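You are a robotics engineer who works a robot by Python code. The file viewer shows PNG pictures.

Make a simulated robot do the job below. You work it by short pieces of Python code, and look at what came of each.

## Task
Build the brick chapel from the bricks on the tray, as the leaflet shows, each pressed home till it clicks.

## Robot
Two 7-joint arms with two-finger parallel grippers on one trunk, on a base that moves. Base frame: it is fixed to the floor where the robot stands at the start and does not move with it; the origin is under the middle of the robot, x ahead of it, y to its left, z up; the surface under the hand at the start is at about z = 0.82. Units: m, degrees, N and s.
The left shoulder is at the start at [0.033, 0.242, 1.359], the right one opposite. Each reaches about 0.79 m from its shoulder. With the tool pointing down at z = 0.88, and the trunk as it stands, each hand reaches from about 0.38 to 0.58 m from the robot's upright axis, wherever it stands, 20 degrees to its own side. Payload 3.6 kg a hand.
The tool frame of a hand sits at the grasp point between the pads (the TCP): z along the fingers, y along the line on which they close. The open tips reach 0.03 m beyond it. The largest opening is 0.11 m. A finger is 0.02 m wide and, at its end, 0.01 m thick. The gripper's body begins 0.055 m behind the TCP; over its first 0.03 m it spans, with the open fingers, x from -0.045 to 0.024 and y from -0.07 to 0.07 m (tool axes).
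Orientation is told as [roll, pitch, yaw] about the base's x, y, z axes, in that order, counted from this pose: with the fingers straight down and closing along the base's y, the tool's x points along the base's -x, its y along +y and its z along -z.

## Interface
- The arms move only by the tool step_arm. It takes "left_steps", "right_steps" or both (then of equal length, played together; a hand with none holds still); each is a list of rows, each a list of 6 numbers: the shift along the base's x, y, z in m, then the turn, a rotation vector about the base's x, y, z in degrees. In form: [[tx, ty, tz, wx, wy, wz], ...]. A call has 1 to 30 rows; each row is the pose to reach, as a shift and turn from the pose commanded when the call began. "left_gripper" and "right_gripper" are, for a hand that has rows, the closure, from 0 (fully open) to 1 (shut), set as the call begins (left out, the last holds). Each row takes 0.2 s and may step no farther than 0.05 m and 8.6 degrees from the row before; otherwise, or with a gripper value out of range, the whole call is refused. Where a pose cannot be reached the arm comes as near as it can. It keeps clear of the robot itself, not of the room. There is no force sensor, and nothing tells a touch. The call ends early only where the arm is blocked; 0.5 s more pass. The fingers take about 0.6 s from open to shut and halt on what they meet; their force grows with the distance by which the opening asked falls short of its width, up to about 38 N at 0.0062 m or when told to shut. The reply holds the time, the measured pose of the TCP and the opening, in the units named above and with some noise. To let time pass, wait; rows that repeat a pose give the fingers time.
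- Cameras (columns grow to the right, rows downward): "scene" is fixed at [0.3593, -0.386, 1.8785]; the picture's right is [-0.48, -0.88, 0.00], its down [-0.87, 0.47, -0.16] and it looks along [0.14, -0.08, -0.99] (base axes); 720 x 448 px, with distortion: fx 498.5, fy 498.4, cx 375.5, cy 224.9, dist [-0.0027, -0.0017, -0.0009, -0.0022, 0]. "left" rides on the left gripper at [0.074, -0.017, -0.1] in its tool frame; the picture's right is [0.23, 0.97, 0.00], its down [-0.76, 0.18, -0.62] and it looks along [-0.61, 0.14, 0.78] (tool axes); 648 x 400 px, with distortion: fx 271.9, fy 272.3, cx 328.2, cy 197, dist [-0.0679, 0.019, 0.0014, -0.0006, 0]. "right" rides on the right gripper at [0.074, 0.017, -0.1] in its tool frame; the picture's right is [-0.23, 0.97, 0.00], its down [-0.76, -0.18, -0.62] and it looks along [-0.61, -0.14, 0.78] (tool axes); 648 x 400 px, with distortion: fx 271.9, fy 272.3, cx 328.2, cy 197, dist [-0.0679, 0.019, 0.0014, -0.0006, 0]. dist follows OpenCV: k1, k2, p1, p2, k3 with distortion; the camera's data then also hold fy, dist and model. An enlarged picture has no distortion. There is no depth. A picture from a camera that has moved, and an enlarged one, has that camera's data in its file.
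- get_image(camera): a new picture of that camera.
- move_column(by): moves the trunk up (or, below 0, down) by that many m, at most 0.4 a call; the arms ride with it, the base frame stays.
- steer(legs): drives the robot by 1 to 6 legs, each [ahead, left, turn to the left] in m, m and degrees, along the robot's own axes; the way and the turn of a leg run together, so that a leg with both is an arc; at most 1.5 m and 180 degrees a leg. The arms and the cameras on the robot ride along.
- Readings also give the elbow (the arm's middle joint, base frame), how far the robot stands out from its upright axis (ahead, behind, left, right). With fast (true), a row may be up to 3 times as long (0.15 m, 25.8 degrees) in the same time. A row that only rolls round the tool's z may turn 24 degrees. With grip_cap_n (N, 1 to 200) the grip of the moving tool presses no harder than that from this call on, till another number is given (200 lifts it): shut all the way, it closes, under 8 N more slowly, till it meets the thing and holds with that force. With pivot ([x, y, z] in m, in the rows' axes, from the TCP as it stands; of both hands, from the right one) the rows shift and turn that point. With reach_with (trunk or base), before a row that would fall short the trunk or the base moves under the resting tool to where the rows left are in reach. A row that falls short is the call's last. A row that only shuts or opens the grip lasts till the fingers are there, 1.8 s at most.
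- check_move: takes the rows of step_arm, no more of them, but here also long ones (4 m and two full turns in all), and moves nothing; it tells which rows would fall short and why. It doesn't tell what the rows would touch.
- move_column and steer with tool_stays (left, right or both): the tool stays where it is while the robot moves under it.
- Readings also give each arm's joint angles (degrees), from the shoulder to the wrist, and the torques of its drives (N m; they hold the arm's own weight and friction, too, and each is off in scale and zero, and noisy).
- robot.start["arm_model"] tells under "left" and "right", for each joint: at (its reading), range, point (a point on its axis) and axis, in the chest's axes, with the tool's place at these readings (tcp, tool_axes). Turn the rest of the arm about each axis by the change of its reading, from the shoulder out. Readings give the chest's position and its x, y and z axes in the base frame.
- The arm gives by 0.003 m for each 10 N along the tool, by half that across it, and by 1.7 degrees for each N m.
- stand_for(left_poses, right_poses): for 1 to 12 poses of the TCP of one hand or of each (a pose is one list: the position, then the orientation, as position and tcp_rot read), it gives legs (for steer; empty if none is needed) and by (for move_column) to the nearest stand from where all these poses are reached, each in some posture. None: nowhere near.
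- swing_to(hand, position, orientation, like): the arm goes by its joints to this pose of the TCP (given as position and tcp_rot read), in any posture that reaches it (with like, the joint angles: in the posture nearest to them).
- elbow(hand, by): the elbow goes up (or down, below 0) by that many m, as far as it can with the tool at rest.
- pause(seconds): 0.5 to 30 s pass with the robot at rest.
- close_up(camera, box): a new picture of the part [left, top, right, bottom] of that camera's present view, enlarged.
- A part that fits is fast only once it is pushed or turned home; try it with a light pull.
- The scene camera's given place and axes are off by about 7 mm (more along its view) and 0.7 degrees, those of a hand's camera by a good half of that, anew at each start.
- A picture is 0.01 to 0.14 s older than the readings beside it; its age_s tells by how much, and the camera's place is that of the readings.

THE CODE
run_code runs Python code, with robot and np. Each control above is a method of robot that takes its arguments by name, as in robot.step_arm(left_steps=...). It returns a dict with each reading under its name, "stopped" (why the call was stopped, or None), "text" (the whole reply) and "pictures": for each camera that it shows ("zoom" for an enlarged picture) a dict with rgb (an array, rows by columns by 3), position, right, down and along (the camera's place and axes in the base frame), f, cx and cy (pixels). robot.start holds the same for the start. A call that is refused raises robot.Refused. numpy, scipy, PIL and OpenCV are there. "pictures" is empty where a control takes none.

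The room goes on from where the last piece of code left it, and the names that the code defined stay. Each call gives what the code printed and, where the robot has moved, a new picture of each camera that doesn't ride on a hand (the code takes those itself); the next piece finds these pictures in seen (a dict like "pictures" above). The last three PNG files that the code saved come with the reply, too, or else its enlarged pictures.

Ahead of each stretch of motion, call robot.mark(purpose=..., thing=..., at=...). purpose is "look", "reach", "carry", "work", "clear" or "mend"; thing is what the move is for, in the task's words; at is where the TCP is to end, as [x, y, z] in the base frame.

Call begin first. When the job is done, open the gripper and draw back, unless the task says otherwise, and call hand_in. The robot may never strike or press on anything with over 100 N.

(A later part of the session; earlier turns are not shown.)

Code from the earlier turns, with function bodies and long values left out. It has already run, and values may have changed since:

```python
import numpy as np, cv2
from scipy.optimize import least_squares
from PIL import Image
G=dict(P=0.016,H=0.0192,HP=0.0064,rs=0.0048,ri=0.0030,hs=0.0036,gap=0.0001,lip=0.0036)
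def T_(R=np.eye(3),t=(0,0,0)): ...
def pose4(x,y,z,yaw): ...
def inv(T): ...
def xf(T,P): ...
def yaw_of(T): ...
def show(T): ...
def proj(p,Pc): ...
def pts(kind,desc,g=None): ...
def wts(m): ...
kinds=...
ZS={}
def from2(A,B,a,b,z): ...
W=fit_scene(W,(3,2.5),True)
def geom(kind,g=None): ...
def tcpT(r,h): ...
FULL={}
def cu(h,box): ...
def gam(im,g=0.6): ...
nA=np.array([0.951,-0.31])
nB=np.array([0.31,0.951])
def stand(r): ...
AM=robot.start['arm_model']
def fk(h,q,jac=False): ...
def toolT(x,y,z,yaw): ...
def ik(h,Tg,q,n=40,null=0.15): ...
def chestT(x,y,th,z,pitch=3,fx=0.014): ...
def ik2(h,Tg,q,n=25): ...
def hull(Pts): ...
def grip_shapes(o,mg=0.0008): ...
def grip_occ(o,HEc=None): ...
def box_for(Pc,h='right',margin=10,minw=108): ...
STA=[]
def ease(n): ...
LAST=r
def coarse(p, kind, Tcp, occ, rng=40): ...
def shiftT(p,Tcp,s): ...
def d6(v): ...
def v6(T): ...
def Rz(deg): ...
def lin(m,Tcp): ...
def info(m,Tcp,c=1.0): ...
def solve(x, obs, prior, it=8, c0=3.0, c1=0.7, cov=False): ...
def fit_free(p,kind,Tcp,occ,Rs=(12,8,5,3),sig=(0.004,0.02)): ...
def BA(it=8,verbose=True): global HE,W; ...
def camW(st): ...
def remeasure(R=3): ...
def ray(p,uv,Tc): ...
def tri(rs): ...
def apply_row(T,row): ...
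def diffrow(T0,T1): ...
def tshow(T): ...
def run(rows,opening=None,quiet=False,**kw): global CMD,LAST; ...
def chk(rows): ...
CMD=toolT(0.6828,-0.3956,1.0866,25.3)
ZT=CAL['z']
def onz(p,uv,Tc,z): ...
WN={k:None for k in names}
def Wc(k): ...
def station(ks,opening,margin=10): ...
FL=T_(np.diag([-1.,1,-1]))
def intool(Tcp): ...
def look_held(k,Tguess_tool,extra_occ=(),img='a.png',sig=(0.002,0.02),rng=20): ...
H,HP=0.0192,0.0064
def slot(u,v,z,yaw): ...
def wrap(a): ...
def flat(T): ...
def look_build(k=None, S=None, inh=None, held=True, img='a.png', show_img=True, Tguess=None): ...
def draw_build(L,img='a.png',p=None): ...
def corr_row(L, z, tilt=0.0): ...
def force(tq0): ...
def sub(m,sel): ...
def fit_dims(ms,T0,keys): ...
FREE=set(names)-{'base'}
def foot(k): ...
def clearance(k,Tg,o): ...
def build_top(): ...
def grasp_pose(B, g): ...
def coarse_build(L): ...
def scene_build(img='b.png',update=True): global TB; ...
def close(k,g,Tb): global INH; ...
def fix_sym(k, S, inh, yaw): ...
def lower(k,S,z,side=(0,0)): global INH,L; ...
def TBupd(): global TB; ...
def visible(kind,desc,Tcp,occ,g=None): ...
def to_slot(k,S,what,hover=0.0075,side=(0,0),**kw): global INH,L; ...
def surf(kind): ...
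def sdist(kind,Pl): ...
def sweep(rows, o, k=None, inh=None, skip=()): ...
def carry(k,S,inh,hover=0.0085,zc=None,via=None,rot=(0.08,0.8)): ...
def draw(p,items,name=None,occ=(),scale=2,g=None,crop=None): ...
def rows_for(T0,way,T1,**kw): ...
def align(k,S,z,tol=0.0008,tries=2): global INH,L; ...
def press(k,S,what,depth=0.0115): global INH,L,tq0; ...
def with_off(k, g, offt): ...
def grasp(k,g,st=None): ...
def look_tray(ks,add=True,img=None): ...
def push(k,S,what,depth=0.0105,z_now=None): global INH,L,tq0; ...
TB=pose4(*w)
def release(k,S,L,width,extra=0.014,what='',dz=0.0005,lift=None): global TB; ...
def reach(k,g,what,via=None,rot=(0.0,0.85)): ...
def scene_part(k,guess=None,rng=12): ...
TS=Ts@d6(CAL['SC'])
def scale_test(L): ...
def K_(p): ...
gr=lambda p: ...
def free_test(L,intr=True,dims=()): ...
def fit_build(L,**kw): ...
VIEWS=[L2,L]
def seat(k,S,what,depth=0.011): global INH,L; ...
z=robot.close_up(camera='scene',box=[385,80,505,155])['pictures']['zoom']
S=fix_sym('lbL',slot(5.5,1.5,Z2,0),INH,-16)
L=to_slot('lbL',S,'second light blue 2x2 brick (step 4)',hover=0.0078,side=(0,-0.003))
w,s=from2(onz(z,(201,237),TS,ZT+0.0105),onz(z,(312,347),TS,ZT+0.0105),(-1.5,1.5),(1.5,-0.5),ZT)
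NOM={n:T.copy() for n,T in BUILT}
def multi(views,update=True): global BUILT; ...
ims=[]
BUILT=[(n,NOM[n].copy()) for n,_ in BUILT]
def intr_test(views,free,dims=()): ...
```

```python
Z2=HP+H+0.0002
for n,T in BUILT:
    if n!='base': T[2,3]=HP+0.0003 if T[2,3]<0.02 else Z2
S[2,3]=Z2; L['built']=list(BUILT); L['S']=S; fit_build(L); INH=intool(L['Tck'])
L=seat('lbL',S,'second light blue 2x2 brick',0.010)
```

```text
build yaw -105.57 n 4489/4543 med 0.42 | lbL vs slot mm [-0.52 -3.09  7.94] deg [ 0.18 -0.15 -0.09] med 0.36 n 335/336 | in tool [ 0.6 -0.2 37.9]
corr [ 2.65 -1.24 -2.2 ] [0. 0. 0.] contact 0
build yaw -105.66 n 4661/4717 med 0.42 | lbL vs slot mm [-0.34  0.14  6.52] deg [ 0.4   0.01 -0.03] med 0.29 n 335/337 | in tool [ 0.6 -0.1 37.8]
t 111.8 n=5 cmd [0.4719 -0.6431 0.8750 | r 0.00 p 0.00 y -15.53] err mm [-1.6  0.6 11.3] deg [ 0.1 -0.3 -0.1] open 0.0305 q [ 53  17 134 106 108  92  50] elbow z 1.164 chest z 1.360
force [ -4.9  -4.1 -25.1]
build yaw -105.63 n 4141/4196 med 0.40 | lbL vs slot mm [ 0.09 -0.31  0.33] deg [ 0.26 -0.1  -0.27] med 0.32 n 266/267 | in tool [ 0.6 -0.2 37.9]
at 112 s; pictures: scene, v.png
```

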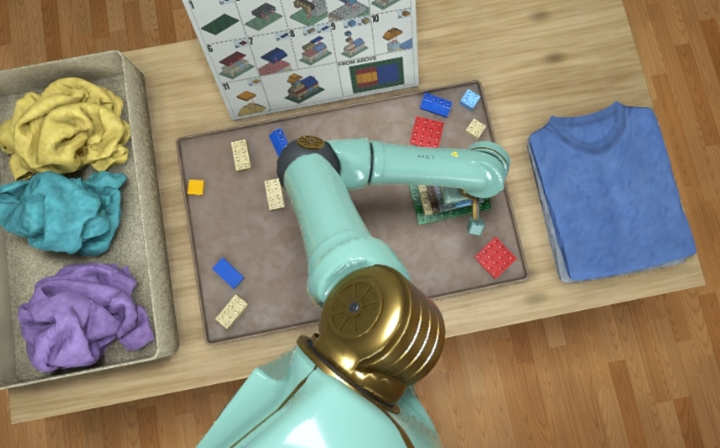

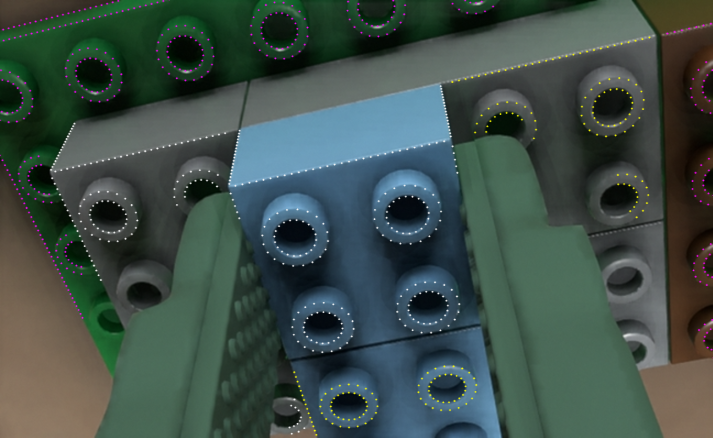

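```python
L2=release('lbL',S,L,0.0315,0.014,'second light blue 2x2 brick (step 4)',dz=0.0); VIEWS.append(L2)
for k,y in (('tanD',23),('tanB',73),('tanA',73)): print(k,clearance(k,grasp_pose(pose4(*W[k]),dict(ax='L',yaw=y,tip=0.008)),0.0795))
g=dict(ax='L',yaw=73,tip=0.008,o=0.0795,tolz=0.002,tolx=0.003)
def close(k,g,Tb):
    global INH
    B=CMD@Tb; Tg=grasp_pose(B,g); d=diffrow(CMD,Tg); dl=CMD[:3,:3].T@d[:3]
    if abs(dl[0])>g.get('tolx',0.0015) or abs(dl[2])>g.get('tolz',0.0012) or abs(dl[1])>g.get('toly',0.0035): print('trim',(dl*1000).round(1)); run([d],quiet=True); Tb=inv(CMD)@B
    run([[0]*6],opening=0)
    Tq=Tb.copy(); Tq[1,3]=-(Tb[:3,:3]@np.r_[g.get('off',(0,0)),0])[1]
    INH,p=look_held(k,Tq,img=None); print('tips above bottom %.1f'%((INH[2,3]-0.03)*1000)); return INH
st=reach('tanB',g,'tan 2x4 brick (step 5)')
_=scene_build(None); WN['redA']=scene_part('redA',rng=6)[0]
Tb=grasp('tanB',g,st); close('tanB',g,Tb)
S=fix_sym('tanB',slot(3.5,2.5,Z2,90),INH,74)
L=to_slot('tanB',S,'tan 2x4 brick (step 5)',hover=0.0078,side=(-0.003,0))
```

```text
t 114.1 n=5 cmd [0.4719 -0.6431 0.9157 | r 0.00 p 0.00 y -15.53] err mm [-1.6 -1.2  2.1] deg [ 0.  -0.2 -0.2] open 0.0456 q [ 57  18 131 112 103  96  46] elbow z 1.176 chest z 1.360
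build yaw -105.69 n 6726/6814 med 0.38 | lbL vs slot mm [-0.05 -0.41  0.99] deg [ 0.16  0.12 -0.07] med 0.24 n 336/339 | in tool [ 1.3  1.2 67.8]
tanD {'rim(outer)': 11.9, 'btile': 18.2, 'tanB': 170.8}
tanB {'slL': 25.4, 'osL': 29.2, 'tanA': 33.2}
tanA {'rim(outer)': 19.3, 'tanB': 33.1, 'slL': 54.5}
clearance {'slL': 25.2, 'osL': 30.0, 'tanA': 32.1}
sweep [(10.0, 'tanB'), (8.1, 'tanB')]
t 118.0 n=17 cmd [0.6684 -0.3036 0.8830 | r 0.00 p 0.00 y 73.48] err mm [-1.1 -0.3  0.1] deg [-0.3  0.1 -0.4] open 0.0796 q [ 86 -23 140  98  96  46  34] elbow z 1.300 chest z 1.358
tanB med 0.22 found 1.00 off expected mm [-0.1  1.5  0.9] yaw 0.01
scene: plate [0.4890 -0.6310 0.8227 | r 0.00 p 0.00 y -105.69] med [np.float64(0.5), np.float64(0.39), np.float64(0.47), np.float64(0.34), np.float64(0.59), np.float64(0.33), np.float64(0.33), np.float64(0.38)]
redA [   0.6334   -0.6568    0.8227 -132.1084] moved mm [ 0.  -0.1] deg -0.7 med 0.42 found 1.00
go [  0.1   0.4 -23.6] [0.   0.   0.26]
tanB med 0.22 found 0.99 off expected mm [0.7 0.6 0.9] yaw 0.01
before closing [0.0006 0.0002 -0.0371 | r -0.23 p -0.01 y 89.77] tips above bottom 7.1
t 120.1 n=1 cmd [0.6685 -0.3032 0.8594 | r 0.00 p 0.00 y 73.74] err mm [-1.9 -1.   0.6] deg [-0.3  0.2  0.1] open 0.0627 q [ 82 -22 140  93  97  45  36] elbow z 1.280 chest z 1.358
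held tanB shift [-2 -1] med 0.33 found 0.99 [0.0002 -0.0001 -0.0366 | r -0.34 p -0.05 y 89.92]
tips above bottom 6.6
sweep (np.float64(3.5), 'grayN', np.float64(15.8), 14)
t 123.3 n=14 cmd [0.4960 -0.6126 0.8919 | r 0.00 p 0.00 y 74.38] err mm [-1.5  1.1  2. ] deg [-0.2  0.1 -0.1] open 0.0627 q [ 63  15 135 111 107  84 -38] elbow z 1.198 chest z 1.360
build yaw -105.83 n 3898/3930 med 0.45 | tanB vs slot mm [-3.23  1.19  9.36] deg [-0.28  0.12 -0.12] med 0.32 n 507/516 | in tool [ 0.  -0.1 36.5]
at 123 s; pictures: scene, v.png
```

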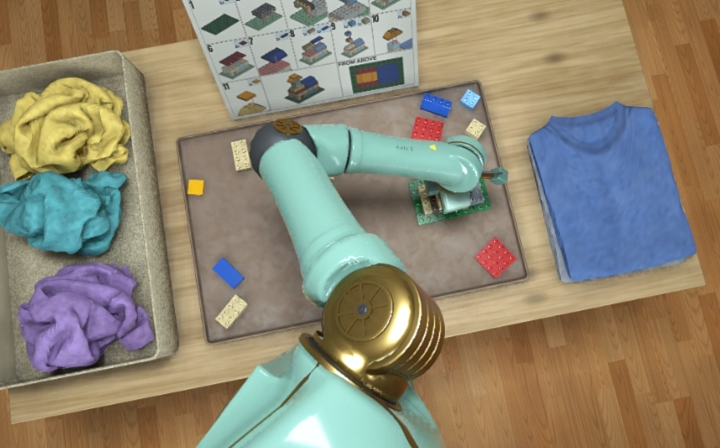

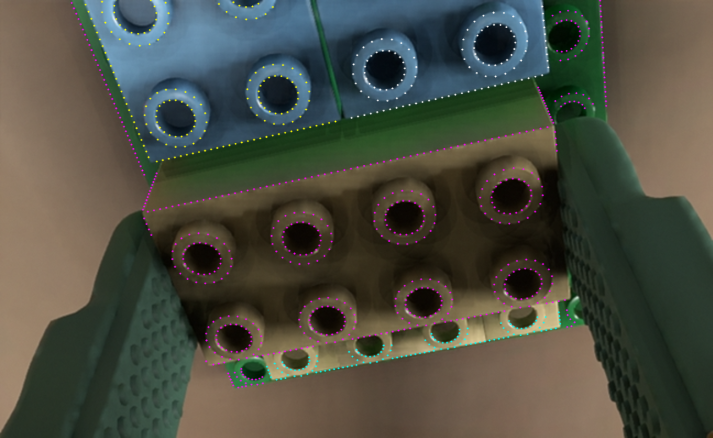

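```python
L=seat('tanB',S,'tan 2x4 brick',0.0115)
```

```text
corr [-2.13 -2.98 -3.62] [0. 0. 0.] contact 0
build yaw -105.91 n 3935/3973 med 0.49 | tanB vs slot mm [ 0.54 -0.87  5.08] deg [-0.24  0.19 -0.  ] med 0.32 n 480/486 | in tool [ 0.  -0.1 36.5]
corr [ 0.88  0.09 -2.34] [0. 0. 0.] contact 1
build yaw -105.87 n 3948/3981 med 0.48 | tanB vs slot mm [ 0.18 -0.01  3.86] deg [-0.25  0.19  0.07] med 0.30 n 474/483 | in tool [ 0.  -0.1 36.5]
t 126.2 n=4 cmd [0.4947 -0.6155 0.8709 | r 0.00 p 0.00 y 74.38] err mm [-3.6  0.7 14.1] deg [-0.3 -0.1 -0.2] open 0.0627 q [ 54  10 131 108 109  92 -34] elbow z 1.159 chest z 1.360
force [ -4.9  -1.5 -35.8]
build yaw -105.96 n 3877/3931 med 0.48 | tanB vs slot mm [ 0.03 -0.04  0.05] deg [-0.15  0.16  0.2 ] med 0.28 n 379/387 | in tool [-0.1 -0.1 36.6]
at 126 s; pictures: scene, v.png
```

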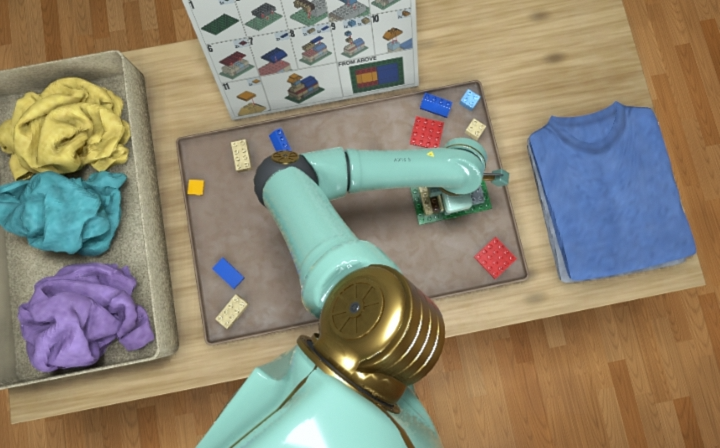

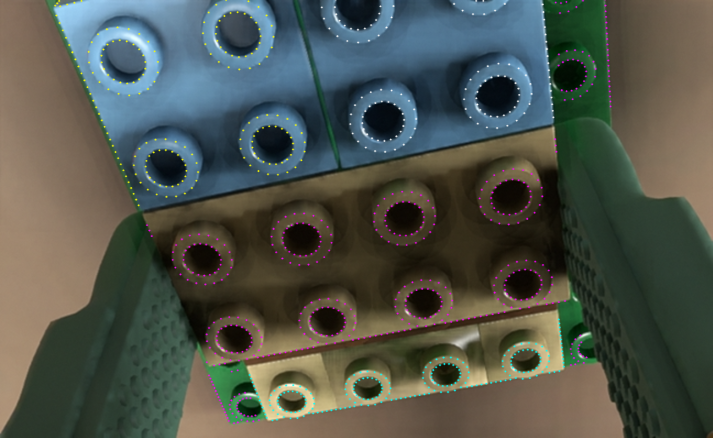

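```python
def release(k,S,L,width,extra=0.014,what='',dz=0.0,lift=None):
    global TB
    Sx=S.copy(); Sx[2,3]+=dz; top=max(build_top(),xf(TB@Sx,[0,0,geom(kinds[k])['h']+0.0045])[2])
    h=max(top+0.014+0.030-L['neutral'],0.02) if lift is None else lift
    robot.mark(purpose='clear',thing=what,at=[float(CMD[0,3]),float(CMD[1,3]),float(L['neutral']+h)])
    run([[0,0,L['neutral']-CMD[2,3]-0.0005,0,0,0]],quiet=True)
    Tt=tcpT(LAST,'right'); TB=Tt@intool(L['Tcb']); TB=pose4(TB[0,3],TB[1,3],ZT,yaw_of(TB))
    run([[0,0,h*f,0,0,0] for f in (0,0.15,0.6,0.92,1)],opening=width+extra,quiet=True)
    L2=look_build(k,S,held=False,Tguess=L['rel']); TB=L2['Tc']@L2['Tcb']; TB=pose4(TB[0,3],TB[1,3],ZT,yaw_of(TB))
    BUILT.append((k,Sx)); FREE.discard(k); VIEWS.append(L2)
    assert L2['good'] and abs(L2['e'][2]-dz)<0.0014
    return L2
L2=release('tanB',S,L,0.0635,0.016,'tan 2x4 brick (step 5)')
st=reach('tanA',g,'second tan 2x4 brick (step 5)')
_=scene_build(None)
Tb=grasp('tanA',g,st); close('tanA',g,Tb)
S=fix_sym('tanA',slot(1.5,2.5,Z2,90),INH,74); OFF=np.array([0.0015,-0.0005,-0.0015])
L=to_slot('tanA',S,'second tan 2x4 brick (step 5)',hover=0.0078,side=(-0.003,0))
```

```text
build yaw -105.92 n 3236/3270 med 0.41 | tanB vs slot mm [ 0.12 -0.09  0.26] deg [-0.21  0.26  0.26] med 0.21 n 468/483 | in tool [-0.6 -0.  68.8]
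clearance {'rim(outer)': 18.5, 'slL': 55.4, 'otile': 79.5}
sweep [(10.0, 'tanA'), (10.1, 'tanA')]
t 131.6 n=14 cmd [0.7790 -0.2796 0.8830 | r 0.00 p 0.00 y 73.72] err mm [1.3 0.3 0.3] deg [-0.1  0.   0.1] open 0.0797 q [ 70 -20 111  66  82  66  60] elbow z 1.237 chest z 1.359
tanA med 0.19 found 0.99 off expected mm [-1.5  1.   0.3] yaw -0.01
scene: plate [0.4897 -0.6308 0.8227 | r 0.00 p 0.00 y -105.83] med [np.float64(0.56), np.float64(0.33), np.float64(0.53), np.float64(0.35), np.float64(0.33), np.float64(0.3), np.float64(0.34)]
go [ -1.9  -0.  -22.4] [ 0.    0.   -0.24]
tanA med 0.21 found 0.99 off expected mm [-0.1  1.5 -0.6] yaw 0.01
before closing [0.0018 -0.0006 -0.0390 | r -0.22 p -0.09 y 90.31] tips above bottom 9.0
t 133.7 n=1 cmd [0.7771 -0.2797 0.8606 | r 0.00 p 0.00 y 73.47] err mm [-2.2 -1.   1.5] deg [-0.2  0.1 -0.1] open 0.0625 q [ 68 -18 110  62  83  64  63] elbow z 1.220 chest z 1.359
held tanA shift [-1  0] med 0.23 found 0.99 [0.0018 -0.0001 -0.0391 | r -0.31 p -0.14 y 90.31]
tips above bottom 9.1
sweep (np.float64(3.5), 'brown', np.float64(16.8), 15)
t 136.9 n=15 cmd [0.5045 -0.5838 0.8939 | r 0.00 p 0.00 y 73.86] err mm [-3.2  0.9  1.7] deg [-0.2 -0.   0.1] open 0.0625 q [ 60   6 131 114 110  90 -33] elbow z 1.177 chest z 1.359
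build yaw -105.95 n 3118/3138 med 0.39 | tanA vs slot mm [-1.83 -0.74  8.28] deg [-0.31  0.28  0.18] med 0.31 n 494/502 | in tool [-1.7 -0.1 39. ]
at 137 s; pictures: scene, v.png
```

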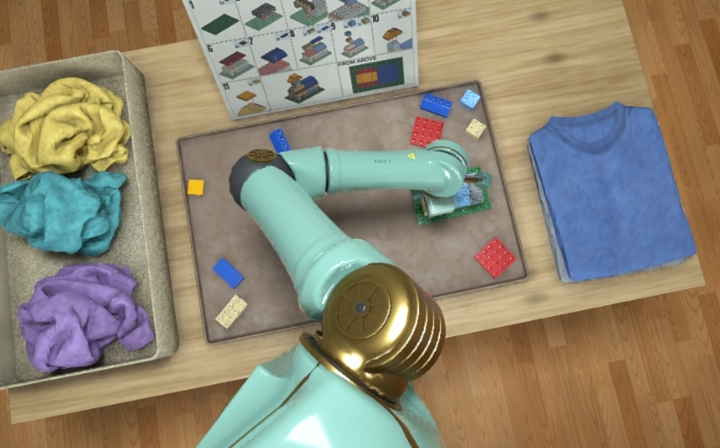

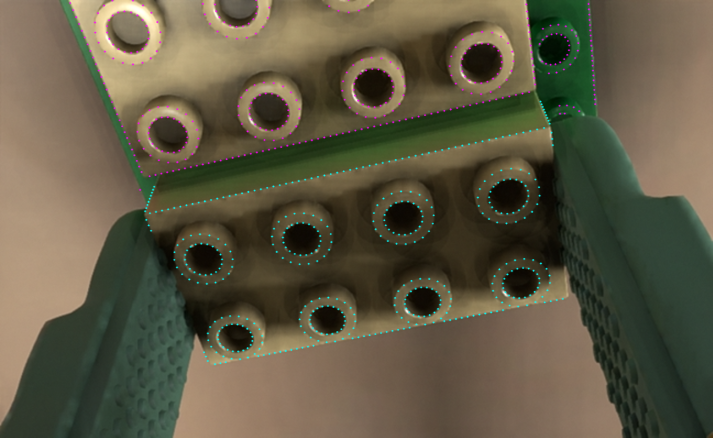

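```python
L=seat('tanA',S,'second tan 2x4 brick',0.0115)
```

```text
corr [ 0.1  -2.16 -2.54] [0. 0. 0.] contact 0
build yaw -105.94 n 3140/3164 med 0.43 | tanA vs slot mm [-0.3  1.4  5.7] deg [-0.02  0.28  0.18] med 0.33 n 480/489 | in tool [-1.6 -0.1 38.9]
corr [-1.54 -0.1  -0.3 ] [0. 0. 0.] contact 0
build yaw -105.93 n 2958/2980 med 0.41 | tanA vs slot mm [ 0.74 -0.5   5.27] deg [-0.25  0.16  0.17] med 0.33 n 482/487 | in tool [-1.5 -0.1 38.9]
corr [ 0.58  0.38 -2.53] [0. 0. 0.] contact 1
build yaw -105.97 n 2924/2949 med 0.40 | tanA vs slot mm [ 0.46 -0.17  4.04] deg [-0.36  0.23  0.2 ] med 0.27 n 469/482 | in tool [-1.7 -0.1 39. ]
t 139.9 n=4 cmd [0.5036 -0.5856 0.8733 | r 0.00 p 0.00 y 73.86] err mm [-3.   0.5 14.4] deg [-0.4 -0.2  0. ] open 0.0625 q [ 58   6 131 112 111  89 -32] elbow z 1.168 chest z 1.358
force [ -4.8  -4.6 -36.1]
build yaw -106.01 n 2817/2841 med 0.42 | tanA vs slot mm [ 0.07 -0.14  0.05] deg [-0.26  0.16  0.15] med 0.30 n 379/386 | in tool [-1.9 -0.1 39.1]
at 140 s; pictures: scene, v.png
```

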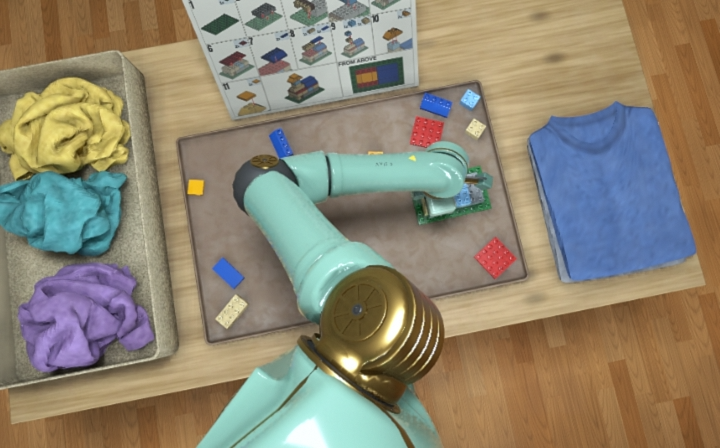

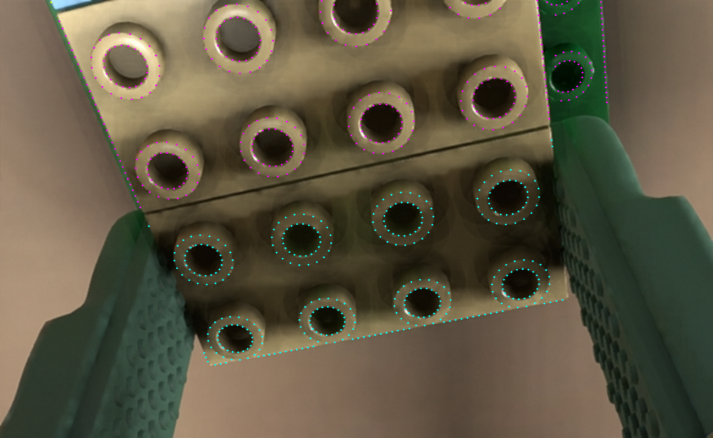

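```python
L2=release('tanA',S,L,0.0635,0.016,'second tan 2x4 brick (step 5)')
# rectified views of the far right corner, on the plane 6 mm above the tray floor, from the scene and from a hand view
def rect(p,Tc,c,z,half=0.05,res=0.0002):
    g=np.arange(-half,half,res); A,B=np.meshgrid(-g,-g,indexing='ij')
    X=np.dstack([c[0]+A*nA[0]+B*nB[0],c[1]+A*nA[1]+B*nB[1],np.full(A.shape,z)]); uv=proj(p,xf(inv(Tc),X.reshape(-1,3))).reshape(len(g),len(g),2).astype(np.float32)
    return cv2.remap(p['rgb'],uv[...,0],uv[...,1],cv2.INTER_CUBIC)
c=W['lbR'][:2]
ims=[rect(ZS['lbR'],TS,c,ZT),rect(STA[2]['pics']['lbR'],camW(STA[2]),c,ZT),rect(STA[2]['full'],camW(STA[2]),c,ZT)]
for im in ims:
    for t in range(0,500,50): cv2.line(im,(t,0),(t,8),(255,255,255),1); cv2.line(im,(0,t),(8,t),(255,255,255),1)
Image.fromarray(gam(np.hstack(ims),0.75)).save('a.png')
print('cams a,b,z',[((T[:2,3]-c)@nA,(T[:2,3]-c)@nB,T[2,3]-ZT) for T in (TS,camW(STA[2]))])
```

```text
build yaw -105.92 n 4384/4399 med 0.40 | tanA vs slot mm [ 0.17 -0.09  0.26] deg [-0.04  0.26  0.11] med 0.19 n 475/483 | in tool [-0.3 -0.2 68.9]
cams a,b,z [(np.float64(-0.3949891420797935), np.float64(0.2805272081114031), np.float64(1.0486540896216314)), (np.float64(-0.09500819223729276), np.float64(0.2136834120203125), np.float64(0.1681988382667936))]
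at 142 s; pictures: scene, v.png, a.png
```

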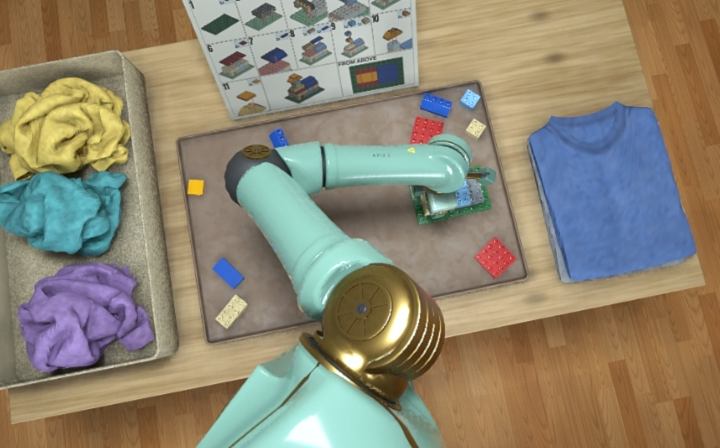

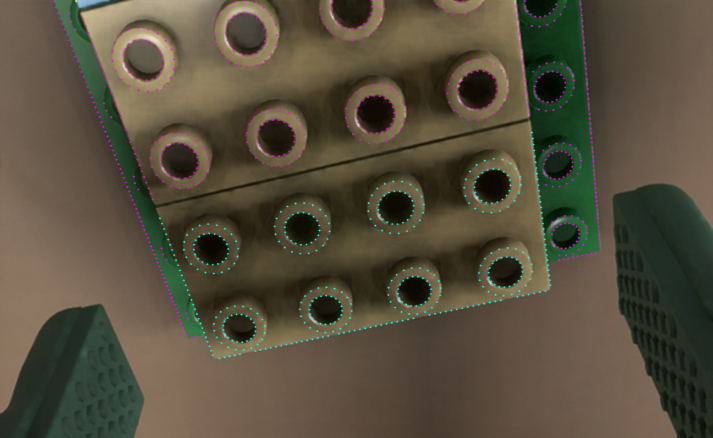

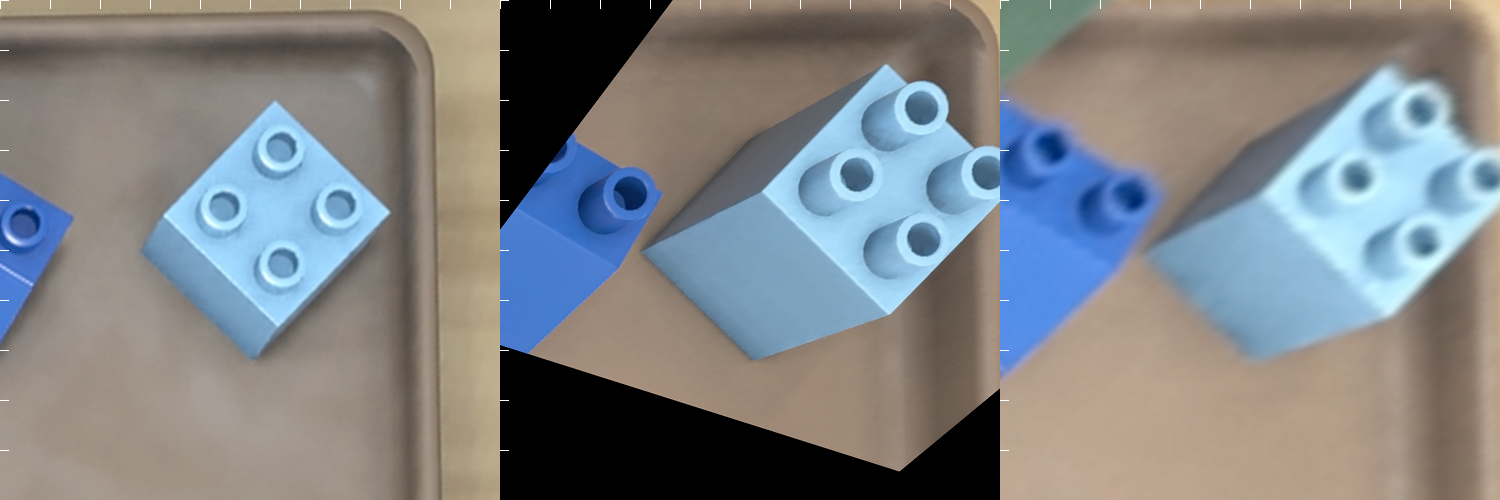

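```python
g=dict(ax='L',yaw=23,tip=0.009,o=0.077,tolz=0.002,tolx=0.003)
st=reach('tanD',g,'third tan 2x4 brick (step 5)')
_=scene_build(None)
z=cu('right',[230,40,590,262]); Image.fromarray(gam(z['rgb'],0.7)).save('a.png')
```

```text
clearance {'rim(outer)': 13.5, 'btile': 17.1, 'osL': 175.1}
sweep [(8.8, 'tanD'), (10.1, 'tanD')]
CHECK: right hand would fall short: row 6, 7, 8, 9, 10, 11, 12, 13, 14, 15 (row 6: joint 2, 3 at its end (1 is at the shoulder); short by 0.032 m and 5.0 degrees; another posture of the arm reaches the last pose; with reach_with the robot looks for a place from which the rows are in reach)
Traceback (most recent call last):
  File "code78", line 3, in <module>
    st=reach('tanD',g,'third tan 2x4 brick (step 5)')
  File "code60", line 19, in reach
    if min(s[0] for s in sw)<3 or not chk(rows): raise RuntimeError('path')
                                                 ^^^^^^^^^^^^^^^^^^^^^^^^^^
RuntimeError: path
at 142 s; pictures: scene
```

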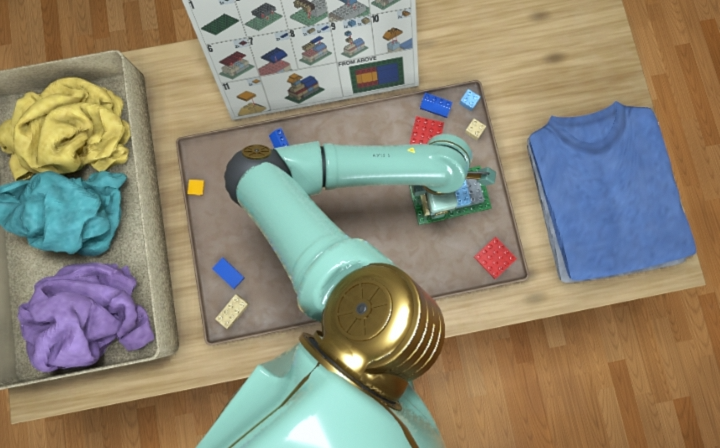

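```python
Tg=grasp_pose(pose4(*W['tanD']),g); Tg[2,3]=0.883
for via in ([[0.62,-0.45,0.93],[0.62,-0.22,0.92]],[[0.68,-0.45,0.93],[0.66,-0.22,0.92]],[[0.45,-0.4,0.93]]):
    rows=rows_for(CMD,via+[Tg[:3,3]+[0,0,0.03]],Tg); print(via,len(rows),chk(rows))
print(LAST['right_elbow'],LAST['right_joint angles'])
```

```text
CHECK: right hand would fall short: row 8, 9, 10, 11, 12, 13, 14, 15, 16, 17 (row 8: joint 2, 3 at its end (1 is at the shoulder); short by 0.016 m and 2.0 degrees; another posture of the arm reaches the last pose; with reach_with the robot looks for a place from which the rows are in reach)
[[0.62, -0.45, 0.93], [0.62, -0.22, 0.92]] 17 False
CHECK: right hand would fall short: row 10, 11, 12, 13, 14, 15, 16, 17, 18, 19 (row 10: joint 2, 3 at its end (1 is at the shoulder); short by 0.017 m and 1.0 degrees; another posture of the arm reaches the last pose; with reach_with the robot looks for a place from which the rows are in reach)
[[0.68, -0.45, 0.93], [0.66, -0.22, 0.92]] 19 False
CHECK: right hand would fall short: row 5, 6, 7, 8, 9, 10, 11, 12, 13, 14, 15 (row 5: joint 2, 3 at its end (1 is at the shoulder); short by 0.008 m and 1.0 degrees; another posture of the arm reaches the last pose; with reach_with the robot looks for a place from which the rows are in reach)
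[[0.45, -0.4, 0.93]] 15 False
[0.5932, -0.3205, 1.1903] [61.8, 5.7, 128.6, 117.7, 105.8, 93.1, -35.3]
at 142 s; pictures: scene
```

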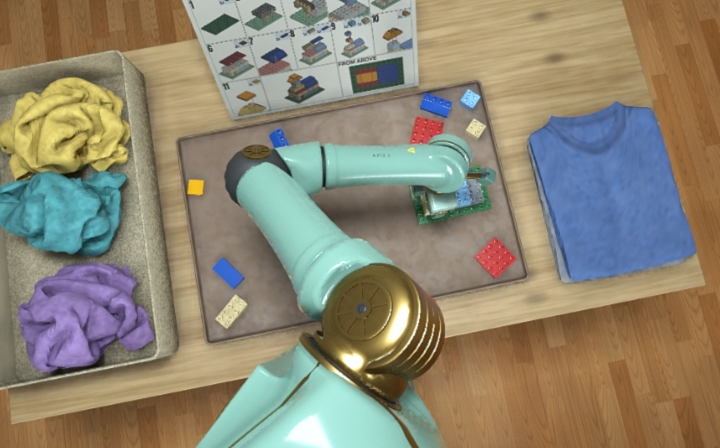

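```python
robot.mark(purpose='reach',thing='third tan 2x4 brick (step 5)',at=[float(W['tanD'][0]),float(W['tanD'][1]),0.862])
r=robot.elbow(hand='right',by=-0.15); LAST=r; print(r['stopped'],r['t'],r['right_elbow'],r['right_joint angles'],diffrow(CMD,tcpT(r,'right')))
st=reach('tanD',g,'third tan 2x4 brick (step 5)')
_=scene_build(None)
z=cu('right',[230,40,590,262]); Image.fromarray(gam(z['rgb'],0.7)).save('a.png')
```

```text
None 143.9 [0.427, -0.3107, 1.0686] [23.7, -10.8, 96.7, 117.5, 112.0, 129.9, -17.5] [-0.0006  0.0012  0.0013 -0.0128  0.316   0.0371]
clearance {'rim(outer)': 13.5, 'btile': 17.1, 'osL': 175.1}
sweep [(8.8, 'tanD'), (10.1, 'tanD')]
CHECK: right hand would fall short: row 6, 7, 8, 9, 10, 11, 12, 13, 14, 15 (row 6: joint 2, 3 at its end (1 is at the shoulder); short by 0.032 m and 5.0 degrees; another posture of the arm reaches the last pose; with reach_with the robot looks for a place from which the rows are in reach)
Traceback (most recent call last):
  File "code80", line 4, in <module>
    st=reach('tanD',g,'third tan 2x4 brick (step 5)')
  File "code60", line 19, in reach
    if min(s[0] for s in sw)<3 or not chk(rows): raise RuntimeError('path')
                                                 ^^^^^^^^^^^^^^^^^^^^^^^^^^
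RuntimeError: path
at 144 s; pictures: scene
```

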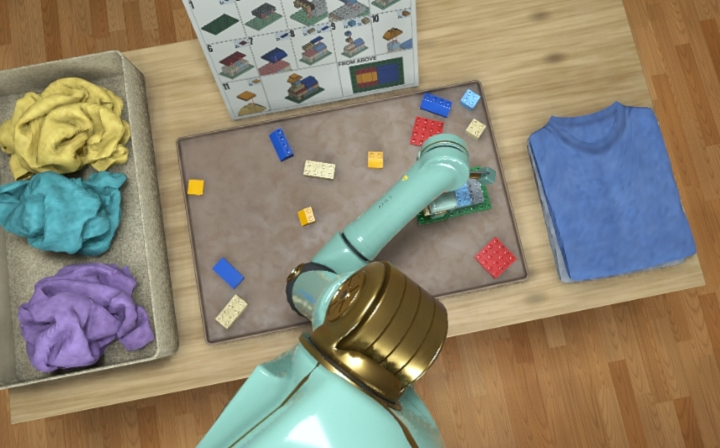

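```python
def chest(): return T_(np.array(LAST['chest axes']).T,LAST['chest position'])
def manifold(q,step=3,n=70):
    rg=np.array(AM['right']['range']); T0,_=fk('right',q); out=[]
    for sgn in (1,-1):
        qq=np.array(q,float); prev=None; br=[]
        for i in range(n):
            T,pt,J=fk('right',qq,True); nv=np.linalg.svd(J)[2][-1]
            nv=nv*np.sign(nv@prev) if prev is not None else nv*sgn*np.sign(nv[2]); prev=nv; qq=qq+nv*step
            for _ in range(2):
                T,pt,J=fk('right',qq,True); e=np.r_[T0[:3,3]-T[:3,3],cv2.Rodrigues(T0[:3,:3]@T[:3,:3].T)[0][:,0]]; qq=qq+np.degrees(np.linalg.pinv(J)@e)
            if (qq<rg[:,0]).any() or (qq>rg[:,1]).any(): break
            br.append((qq.copy(),xf(chest(),pt[3])))
        out=br if sgn==1 else br[::-1]+out
    return out
for qq,el in manifold(LAST['right_joint angles'])[::8]: print(qq.round(),el.round(3))
Tg=grasp_pose(pose4(*W['tanD']),g); Tg[2,3]=0.883; ok=[]
import io,contextlib
for via in ([[0.45,-0.45,0.92]],[[0.55,-0.45,0.92]],[[0.6,-0.55,0.92],[0.6,-0.25,0.91]],[[0.68,-0.55,0.92],[0.66,-0.22,0.91]],[[0.5,-0.5,0.92],[0.5,-0.4,0.89]],[[0.5,-0.45,0.98]],[[0.42,-0.62,0.93],[0.5,-0.45,0.92]],[[0.55,-0.68,0.93],[0.58,-0.4,0.92]],[[0.75,-0.45,0.92],[0.72,-0.2,0.92]]):
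  for vm in (0.045,0.028):
    rows=rows_for(CMD,via+[Tg[:3,3]+[0,0,0.025]],Tg,vmax=vm)
    if len(rows)<=30: print(via,len(rows),robot.check_move(right_steps=rows.tolist())['text'][:110])
```

```text
[-28.   4.  53. 118. 163. 125.  45.] [ 0.232 -0.486  1.083]
[-20.  -1.  60. 118. 150. 132.  30.] [ 0.255 -0.443  1.064]
[-10.  -6.  68. 118. 137. 137.  15.] [ 0.287 -0.402  1.051]
[  1. -10.  77. 118. 126. 138.   1.] [ 0.33  -0.361  1.047]
[ 15. -11.  89. 118. 116. 135. -11.] [ 0.387 -0.326  1.055]
[ 31. -10. 103. 117. 110. 125. -22.] [ 0.46  -0.3    1.083]
[ 45.  -5. 115. 117. 107. 112. -28.] [ 0.524 -0.297  1.122]
[ 58.   3. 126. 117. 106.  98. -33.] [ 0.58  -0.313  1.171]
[ 70.  13. 134. 117. 106.  82. -38.] [ 0.62  -0.348  1.226]
[ 80.  24. 142. 117. 108.  66. -44.] [ 0.642 -0.398  1.28 ]
[ 90.  36. 147. 117. 112.  51. -51.] [ 0.642 -0.456  1.327]
[[0.45, -0.45, 0.92]] 15 right hand would fall short: row 5, 6, 7, 8, 9, 10, 11, 12, 13, 14, 15 (row 5: joint 2, 3 at its end (1 is at 
[[0.45, -0.45, 0.92]] 21 right hand would fall short: row 8, 9, 10, 11, 12, 13, 14, 15, 16, 17, 18, 19, 20, 21 (row 8: joint 2, 3 at it
[[0.55, -0.45, 0.92]] 15 right hand would fall short: row 6, 7, 8, 9, 10, 11, 12, 13, 14, 15 (row 6: joint 2, 3 at its end (1 is at the
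[[0.55, -0.45, 0.92]] 21 right hand would fall short: row 9, 10, 11, 12, 13, 14, 15, 16, 17, 18, 19, 20, 21 (row 9: joint 2, 3 at its e
[[0.6, -0.55, 0.92], [0.6, -0.25, 0.91]] 17 right hand would fall short: row 8, 9, 10, 11, 12, 13, 14, 15, 16, 17 (row 8: joint 2, 3 at its end (1 is at t
[[0.6, -0.55, 0.92], [0.6, -0.25, 0.91]] 24 right hand would fall short: row 12, 13, 14, 15, 16, 17, 18, 19, 20, 21, 22, 23, 24 (row 12: joint 2, 3 at its
[[0.68, -0.55, 0.92], [0.66, -0.22, 0.91]] 20 right hand would fall short: row 11, 12, 13, 14, 15, 16, 17, 18, 19, 20 (row 11: joint 2, 3 at its end (1 is a
[[0.68, -0.55, 0.92], [0.66, -0.22, 0.91]] 29 right hand would fall short: row 17, 18, 19, 20, 21, 22, 23, 24, 25, 26, 27, 28, 29 (row 17: joint 2, 3 at its
[[0.5, -0.5, 0.92], [0.5, -0.4, 0.89]] 15 right hand would fall short: row 6, 7, 8, 9, 10, 11, 12, 13, 14, 15 (row 6: joint 2, 3 at its end (1 is at the
[[0.5, -0.5, 0.92], [0.5, -0.4, 0.89]] 21 right hand would fall short: row 8, 9, 10, 11, 12, 13, 14, 15, 16, 17, 18, 19, 20, 21 (row 8: joint 2, 3 at it
[[0.5, -0.45, 0.98]] 15 right hand would fall short: row 6, 7, 8, 9, 10, 11, 12, 13, 14, 15 (row 6: joint 2, 3 at its end (1 is at the
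[[0.5, -0.45, 0.98]] 21 right hand would fall short: row 8, 9, 10, 11, 12, 13, 14, 15, 16, 17, 18, 19, 20, 21 (row 8: joint 2, 3 at it
[[0.42, -0.62, 0.93], [0.5, -0.45, 0.92]] 18 right hand would fall short: row 9, 10, 11, 12, 13, 14, 15, 16, 17, 18 (row 9: joint 2, 3 at its end (1 is at 
[[0.42, -0.62, 0.93], [0.5, -0.45, 0.92]] 25 right hand would fall short: row 12, 13, 14, 15, 16, 17, 18, 19, 20, 21, 22, 23, 24, 25 (row 12: joint 2, 3 at
[[0.55, -0.68, 0.93], [0.58, -0.4, 0.92]] 19 right hand would fall short: row 10, 11, 12, 13, 14, 15, 16, 17, 18, 19 (row 10: joint 2, 3 at its end (1 is a
[[0.55, -0.68, 0.93], [0.58, -0.4, 0.92]] 27 right hand would fall short: row 16, 17, 18, 19, 20, 21, 22, 23, 24, 25, 26, 27 (row 16: joint 2, 3 at its end
[[0.75, -0.45, 0.92], [0.72, -0.2, 0.92]] 21 right hand would fall short: row 13, 14, 15, 16, 17, 18, 19, 20, 21 (row 13: joint 2, 3 at its end (1 is at th
at 144 s; pictures: scene
```

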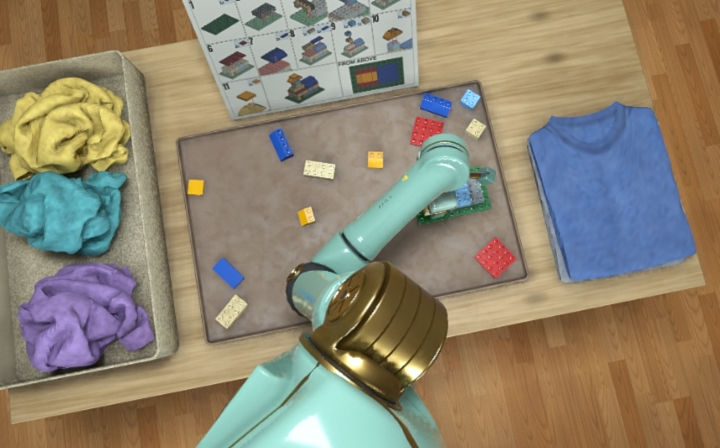

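```python
Ci=inv(chest()); qs=np.array(LAST['right_joint angles'])
qa,e,m,_=ik('right',Ci@toolT(CMD[0,3],CMD[1,3],0.965,74),qs,20,null=0); print(qa.round(),e)
for q_init in ([-8,-8,-25,115,130,125,150],[-5,-15,-15,115,115,135,140]):
    qb,e,m,el=ik('right',Ci@toolT(W['tanD'][0],W['tanD'][1],0.955,23),q_init,25,null=0); print(qb.round(),e,m,xf(chest(),el))
    for t in np.linspace(0,1,9):
        T,pt=fk('right',qa+(qb-qa)*t); T=chest()@T; print('   ',tshow(T),'elbow',xf(chest(),pt[3]).round(2))
```

```text
[ 25.  -9.  94. 125.  97. 148. -32.] 2.8609792490763985e-16
[  0.  -5. -32. 114. 109. 154. 146.] 7.850462293418876e-17 9.912925498531678 [ 0.335  -0.3412  1.0491]
    [0.5036 -0.5856 0.9650 | r -0.00 p 0.00 y 74.00] elbow [ 0.44 -0.32  1.07]
    [0.5725 -0.5684 0.9856 | r -4.61 p 1.56 y 66.71] elbow [ 0.43 -0.32  1.07]
    [0.6297 -0.5266 1.0013 | r -8.22 p 0.66 y 59.99] elbow [ 0.42 -0.33  1.06]
    [0.6687 -0.4649 1.0094 | r -9.98 p -1.64 y 53.81] elbow [ 0.41 -0.33  1.06]
    [0.6847 -0.3899 1.0091 | r -9.65 p -4.11 y 47.87] elbow [ 0.4  -0.33  1.06]
    [0.6744 -0.3096 1.0010 | r -7.60 p -5.68 y 41.85] elbow [ 0.39 -0.33  1.05]
    [0.6371 -0.2323 0.9870 | r -4.60 p -5.59 y 35.62] elbow [ 0.37 -0.33  1.05]
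    [0.5746 -0.1658 0.9705 | r -1.72 p -3.60 y 29.30] elbow [ 0.35 -0.34  1.05]
    [0.4910 -0.1170 0.9550 | r 0.00 p -0.00 y 23.00] elbow [ 0.33 -0.34  1.05]
[ -6. -17. -23. 114. 101. 146. 137.] 1.9229626863835638e-16 6.360572761302404 [ 0.2821 -0.2998  1.0631]
    [0.5036 -0.5856 0.9650 | r -0.00 p 0.00 y 74.00] elbow [ 0.44 -0.32  1.07]
    [0.5559 -0.5663 0.9755 | r -1.86 p 2.69 y 67.39] elbow [ 0.42 -0.32  1.07]
    [0.5995 -0.5271 0.9804 | r -3.94 p 3.87 y 60.95] elbow [ 0.41 -0.32  1.06]
    [0.6297 -0.4714 0.9796 | r -5.63 p 3.77 y 54.68] elbow [ 0.39 -0.31  1.06]
    [0.6423 -0.4037 0.9742 | r -6.48 p 2.80 y 48.52] elbow [ 0.37 -0.31  1.06]
    [0.6348 -0.3290 0.9662 | r -6.27 p 1.46 y 42.39] elbow [ 0.35 -0.31  1.06]
    [0.6063 -0.2528 0.9584 | r -4.98 p 0.25 y 36.14] elbow [ 0.33 -0.3   1.06]
    [0.5576 -0.1805 0.9538 | r -2.79 p -0.35 y 29.68] elbow [ 0.31 -0.3   1.06]
    [0.4910 -0.1170 0.9550 | r 0.00 p -0.00 y 23.00] elbow [ 0.28 -0.3   1.06]
at 144 s; pictures: none, as the robot has not moved
```

```python
h=0.957-CMD[2,3]
run([[0,0,h*f,0,0,0] for f in (0.4,0.9,1)],opening=g['o'],quiet=True)
tgt=[float(W['tanD'][0]),float(W['tanD'][1]),0.955]
r=robot.swing_to(hand='right',position=tgt,orientation=[0,0,23.0],like=[-5,-5,-28,114,118,148,148]); LAST=r
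print(r['stopped'],r['t'],r['right_position'],r['right_tcp_rot'],r['right_joint angles'],r['right_elbow'])
CMD=toolT(*tgt,23.0)
st=look_tray(['tanD','btile'])
Image.fromarray(gam(st['full']['rgb'],0.8)).save('a.png')
_=scene_build(None)
```

```text
Traceback (most recent call last):
  File "code83", line 5, in <module>
    r=robot.swing_to(hand='right',position=tgt,orientation=[0,0,23.0],like=[-5,-5,-28,114,118,148,148]); LAST=r
Refused: it found no way there; nothing moved
at 145 s; pictures: scene
```

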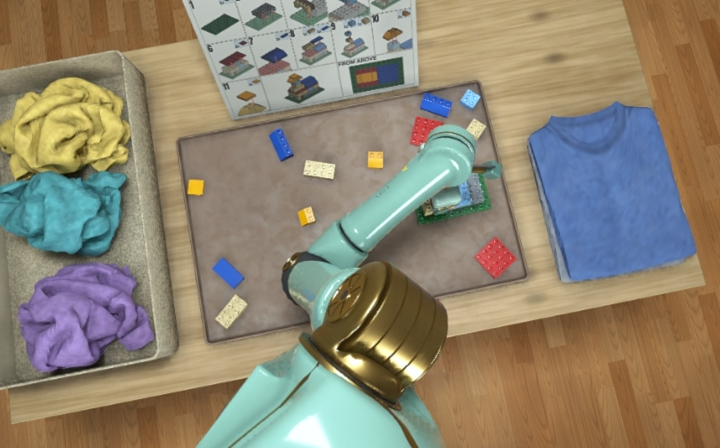

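```python
Ci=inv(chest()); qa=np.array(LAST['right_joint angles']); print(qa)
done=False
for tgt,yw,qi in (([0.491,-0.117,0.95],23,[-5,-15,-15,115,115,135,140]),([0.53,-0.17,0.95],28,[-5,-5,-15,112,120,140,140]),([0.57,-0.24,0.95],38,[-5,0,-3,110,125,140,125]),([0.60,-0.33,0.95],48,[-5,3,15,110,128,140,100])):
    qb,e,m,el=ik('right',Ci@toolT(*tgt,yw),qi,25,null=0)
    pth=np.array([(chest()@fk('right',qa+(qb-qa)*t)[0])[:3,3] for t in np.linspace(0,1,15)]); print(tgt,qb.round(),round(m),'min z',pth[:,2].min().round(3),'max x',pth[:,0].max().round(3))
    if pth[:,2].min()<0.93: continue
    try:
        r=robot.swing_to(hand='right',position=tgt,orientation=[0,0,float(yw)],like=[float(v) for v in qb]); done=True; break
    except robot.Refused as ex: print('refused',ex)
if done:
    LAST=r; CMD=toolT(*tgt,yw); print(r['stopped'],r['t'],r['right_position'],r['right_tcp_rot'],r['right_joint angles'],r['right_elbow'])
```

```text
[ 26.7  -8.9  96.4 124.   98.7 142.8 -30.9]
[0.491, -0.117, 0.95] [ -6. -17. -23. 114. 103. 144. 139.] 6 min z 0.949 max x 0.648
refused it found no way there; nothing moved
[0.53, -0.17, 0.95] [ -2.  -1. -21. 118. 113. 153. 133.] 11 min z 0.95 max x 0.688
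refused it found no way there; nothing moved
[0.57, -0.24, 0.95] [ -3.   6. -10. 120. 122. 152. 117.] 12 min z 0.95 max x 0.691
None 148.0 [0.5697, -0.2404, 0.9503] [0.2, 0.0, 38.0] [-3.3, 2.9, -7.8, 120.6, 118.1, 153.0, 112.1] [0.346, -0.3967, 1.0451]
at 148 s; pictures: scene
```

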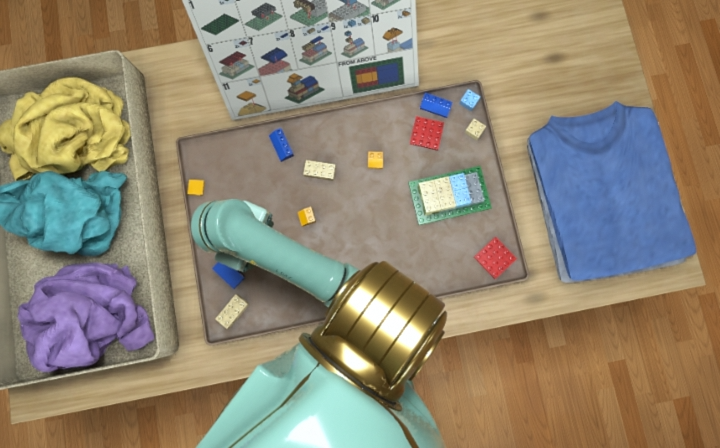

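```python
OFF=np.zeros(3)
Tg=grasp_pose(pose4(*W['tanD']),g); Tg[2,3]=0.883
rows=rows_for(CMD,[Tg[:3,3]+[0,0,0.025]],Tg,rot=(0,0.8)); print(sweep(rows,g['o']))
if chk(rows):
    run(rows); st=look_tray(['tanD']); _=scene_build(None)
    Image.fromarray(gam(cu('right',[230,40,590,262])['rgb'],0.7)).save('a.png'); print(show(FL@intool(st['T']['tanD'])))
```

```text
(np.float64(9.8), 'tanD', np.float64(7.2), 8)
t 150.7 n=8 cmd [0.4910 -0.1170 0.8830 | r 0.00 p 0.00 y 23.03] err mm [ 0.6  1.  -0.7] deg [-0.1 -0.1 -0. ] open 0.0773 q [ -2  -2 -32 103 132 126 169] elbow z 1.048 chest z 1.359
tanD med 0.32 found 0.99 off expected mm [0.8 0.5 0.1] yaw -0.08
scene: plate [0.4894 -0.6314 0.8227 | r 0.00 p 0.00 y -105.83] med [np.float64(0.56), np.float64(0.36), np.float64(0.23), np.float64(0.35), np.float64(0.3), np.float64(0.34), np.float64(0.27)]
[-0.0014 -0.0007 -0.0602 | r -0.33 p 0.19 y -90.01]
at 151 s; pictures: scene, a.png
```

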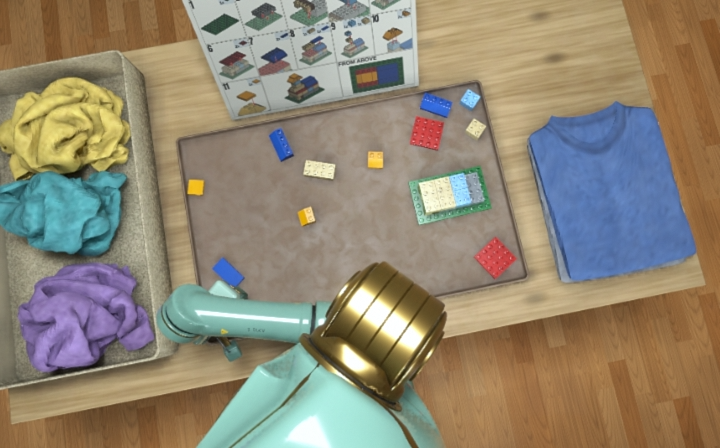

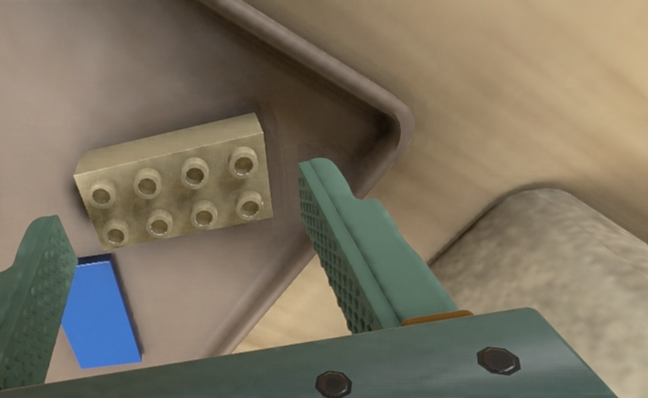

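```python
def grasp(k,g,st=None):
    st=st or look_tray([k],add=False); assert st['ok'][k]
    B=CMD@intool(st['T'][k]); Tg=grasp_pose(B,g); d=diffrow(CMD,Tg); print('go',(d[:3]*1000).round(1),d[3:].round(2)); assert np.linalg.norm(d[:2])<0.008
    rows=rows_for(CMD,[],Tg); f=np.minimum(1,rows[:,2]/rows[-1,2]*1.8)[:,None]; rows[:,[0,1,3,4,5]]=f*rows[-1,[0,1,3,4,5]]
    assert chk(rows)
    run(rows,quiet=True); s2=look_tray([k],add=False,img=None); assert s2['ok'][k]
    Tb=intool(s2['T'][k]); print('before closing',show(FL@Tb),'tips above bottom %.1f'%((Tb[2,3]-0.03)*1000))
    return Tb
Tb=grasp('tanD',g,st); close('tanD',g,Tb)
S=fix_sym('tanD',slot(7.5,2.5,Z2,90),INH,74); OFF=np.array([0.0,0.0005,-0.0005])
L=to_slot('tanD',S,'third tan 2x4 brick (step 5)',hover=0.0078,side=(0.003,0))
```

```text
go [ -1.   -1.2 -21.2] [ 0.    0.   -0.01]
tanD med 0.46 found 1.00 off expected mm [-0.2 -0.8  0.3] yaw 0.07
before closing [0.0009 0.0014 -0.0394 | r -0.67 p 0.14 y -89.85] tips above bottom 9.4
t 152.9 n=1 cmd [0.4900 -0.1182 0.8618 | r 0.00 p 0.00 y 23.03] err mm [1.2 0.7 0.1] deg [-0.1 -0.1 -0.1] open 0.0620 q [ -2  -2 -31  99 135 119 172] elbow z 1.046 chest z 1.359
held tanD shift [-1  2] med 0.47 found 0.99 [0.0009 -0.0001 -0.0385 | r -0.68 p 0.03 y -90.06]
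tips above bottom 8.5
sweep (np.float64(2.4), 'lbL', np.float64(15.8), 18)
t 157.0 n=18 cmd [0.4750 -0.6812 0.8943 | r 0.00 p 0.00 y 74.23] err mm [-1.7 -0.3 -0.1] deg [ 0.   0.1 -0. ] open 0.0620 q [-17   5  75 101 156 124  17] elbow z 1.063 chest z 1.360
build yaw -105.76 n 1612/1629 med 0.31 | tanD vs slot mm [ 4.62 -0.12  8.85] deg [-0.1   0.05 -0.11] med 0.30 n 596/612 | in tool [-0.8 -0.1 38.5]
at 157 s; pictures: scene, v.png
```

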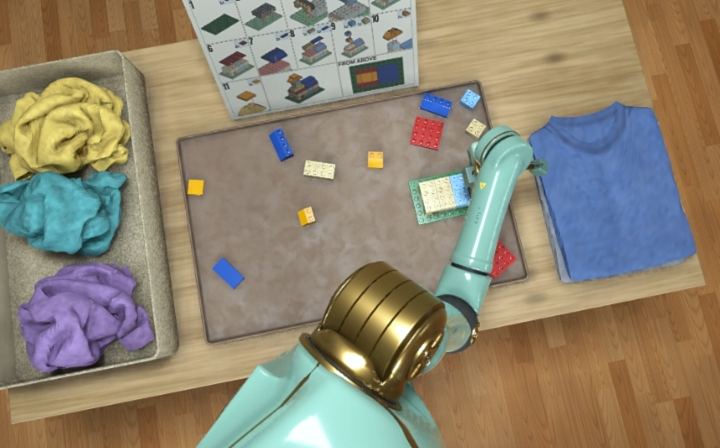

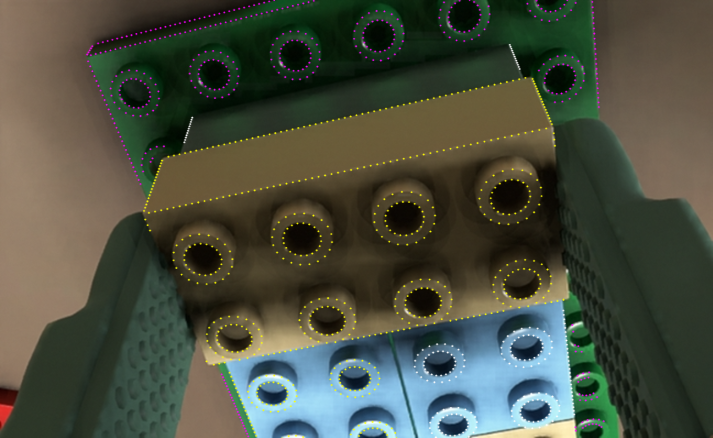

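```python
L=seat('tanD',S,'third tan 2x4 brick',0.0115)
```

```text
corr [ 1.27  4.22 -3.11] [0. 0. 0.] contact 0
build yaw -105.91 n 1643/1653 med 0.35 | tanD vs slot mm [-0.26  0.2   5.13] deg [-0.14  0.21 -0.11] med 0.27 n 597/612 | in tool [-0.7 -0.1 38.4]
t 159.2 n=5 cmd [0.4760 -0.6773 0.8749 | r 0.00 p 0.00 y 74.34] err mm [-0.2 -0.  11.8] deg [-0.1 -0.2 -0.1] open 0.0620 q [ -7   2  83  99 145 125   6] elbow z 1.054 chest z 1.359
force [  6.7  -5.  -30.2]
build yaw -105.87 n 1409/1422 med 0.38 | tanD vs slot mm [0.03 0.04 0.09] deg [-0.11  0.03  0.1 ] med 0.46 n 456/467 | in tool [-0.7 -0.1 38.1]
at 159 s; pictures: scene, v.png
```

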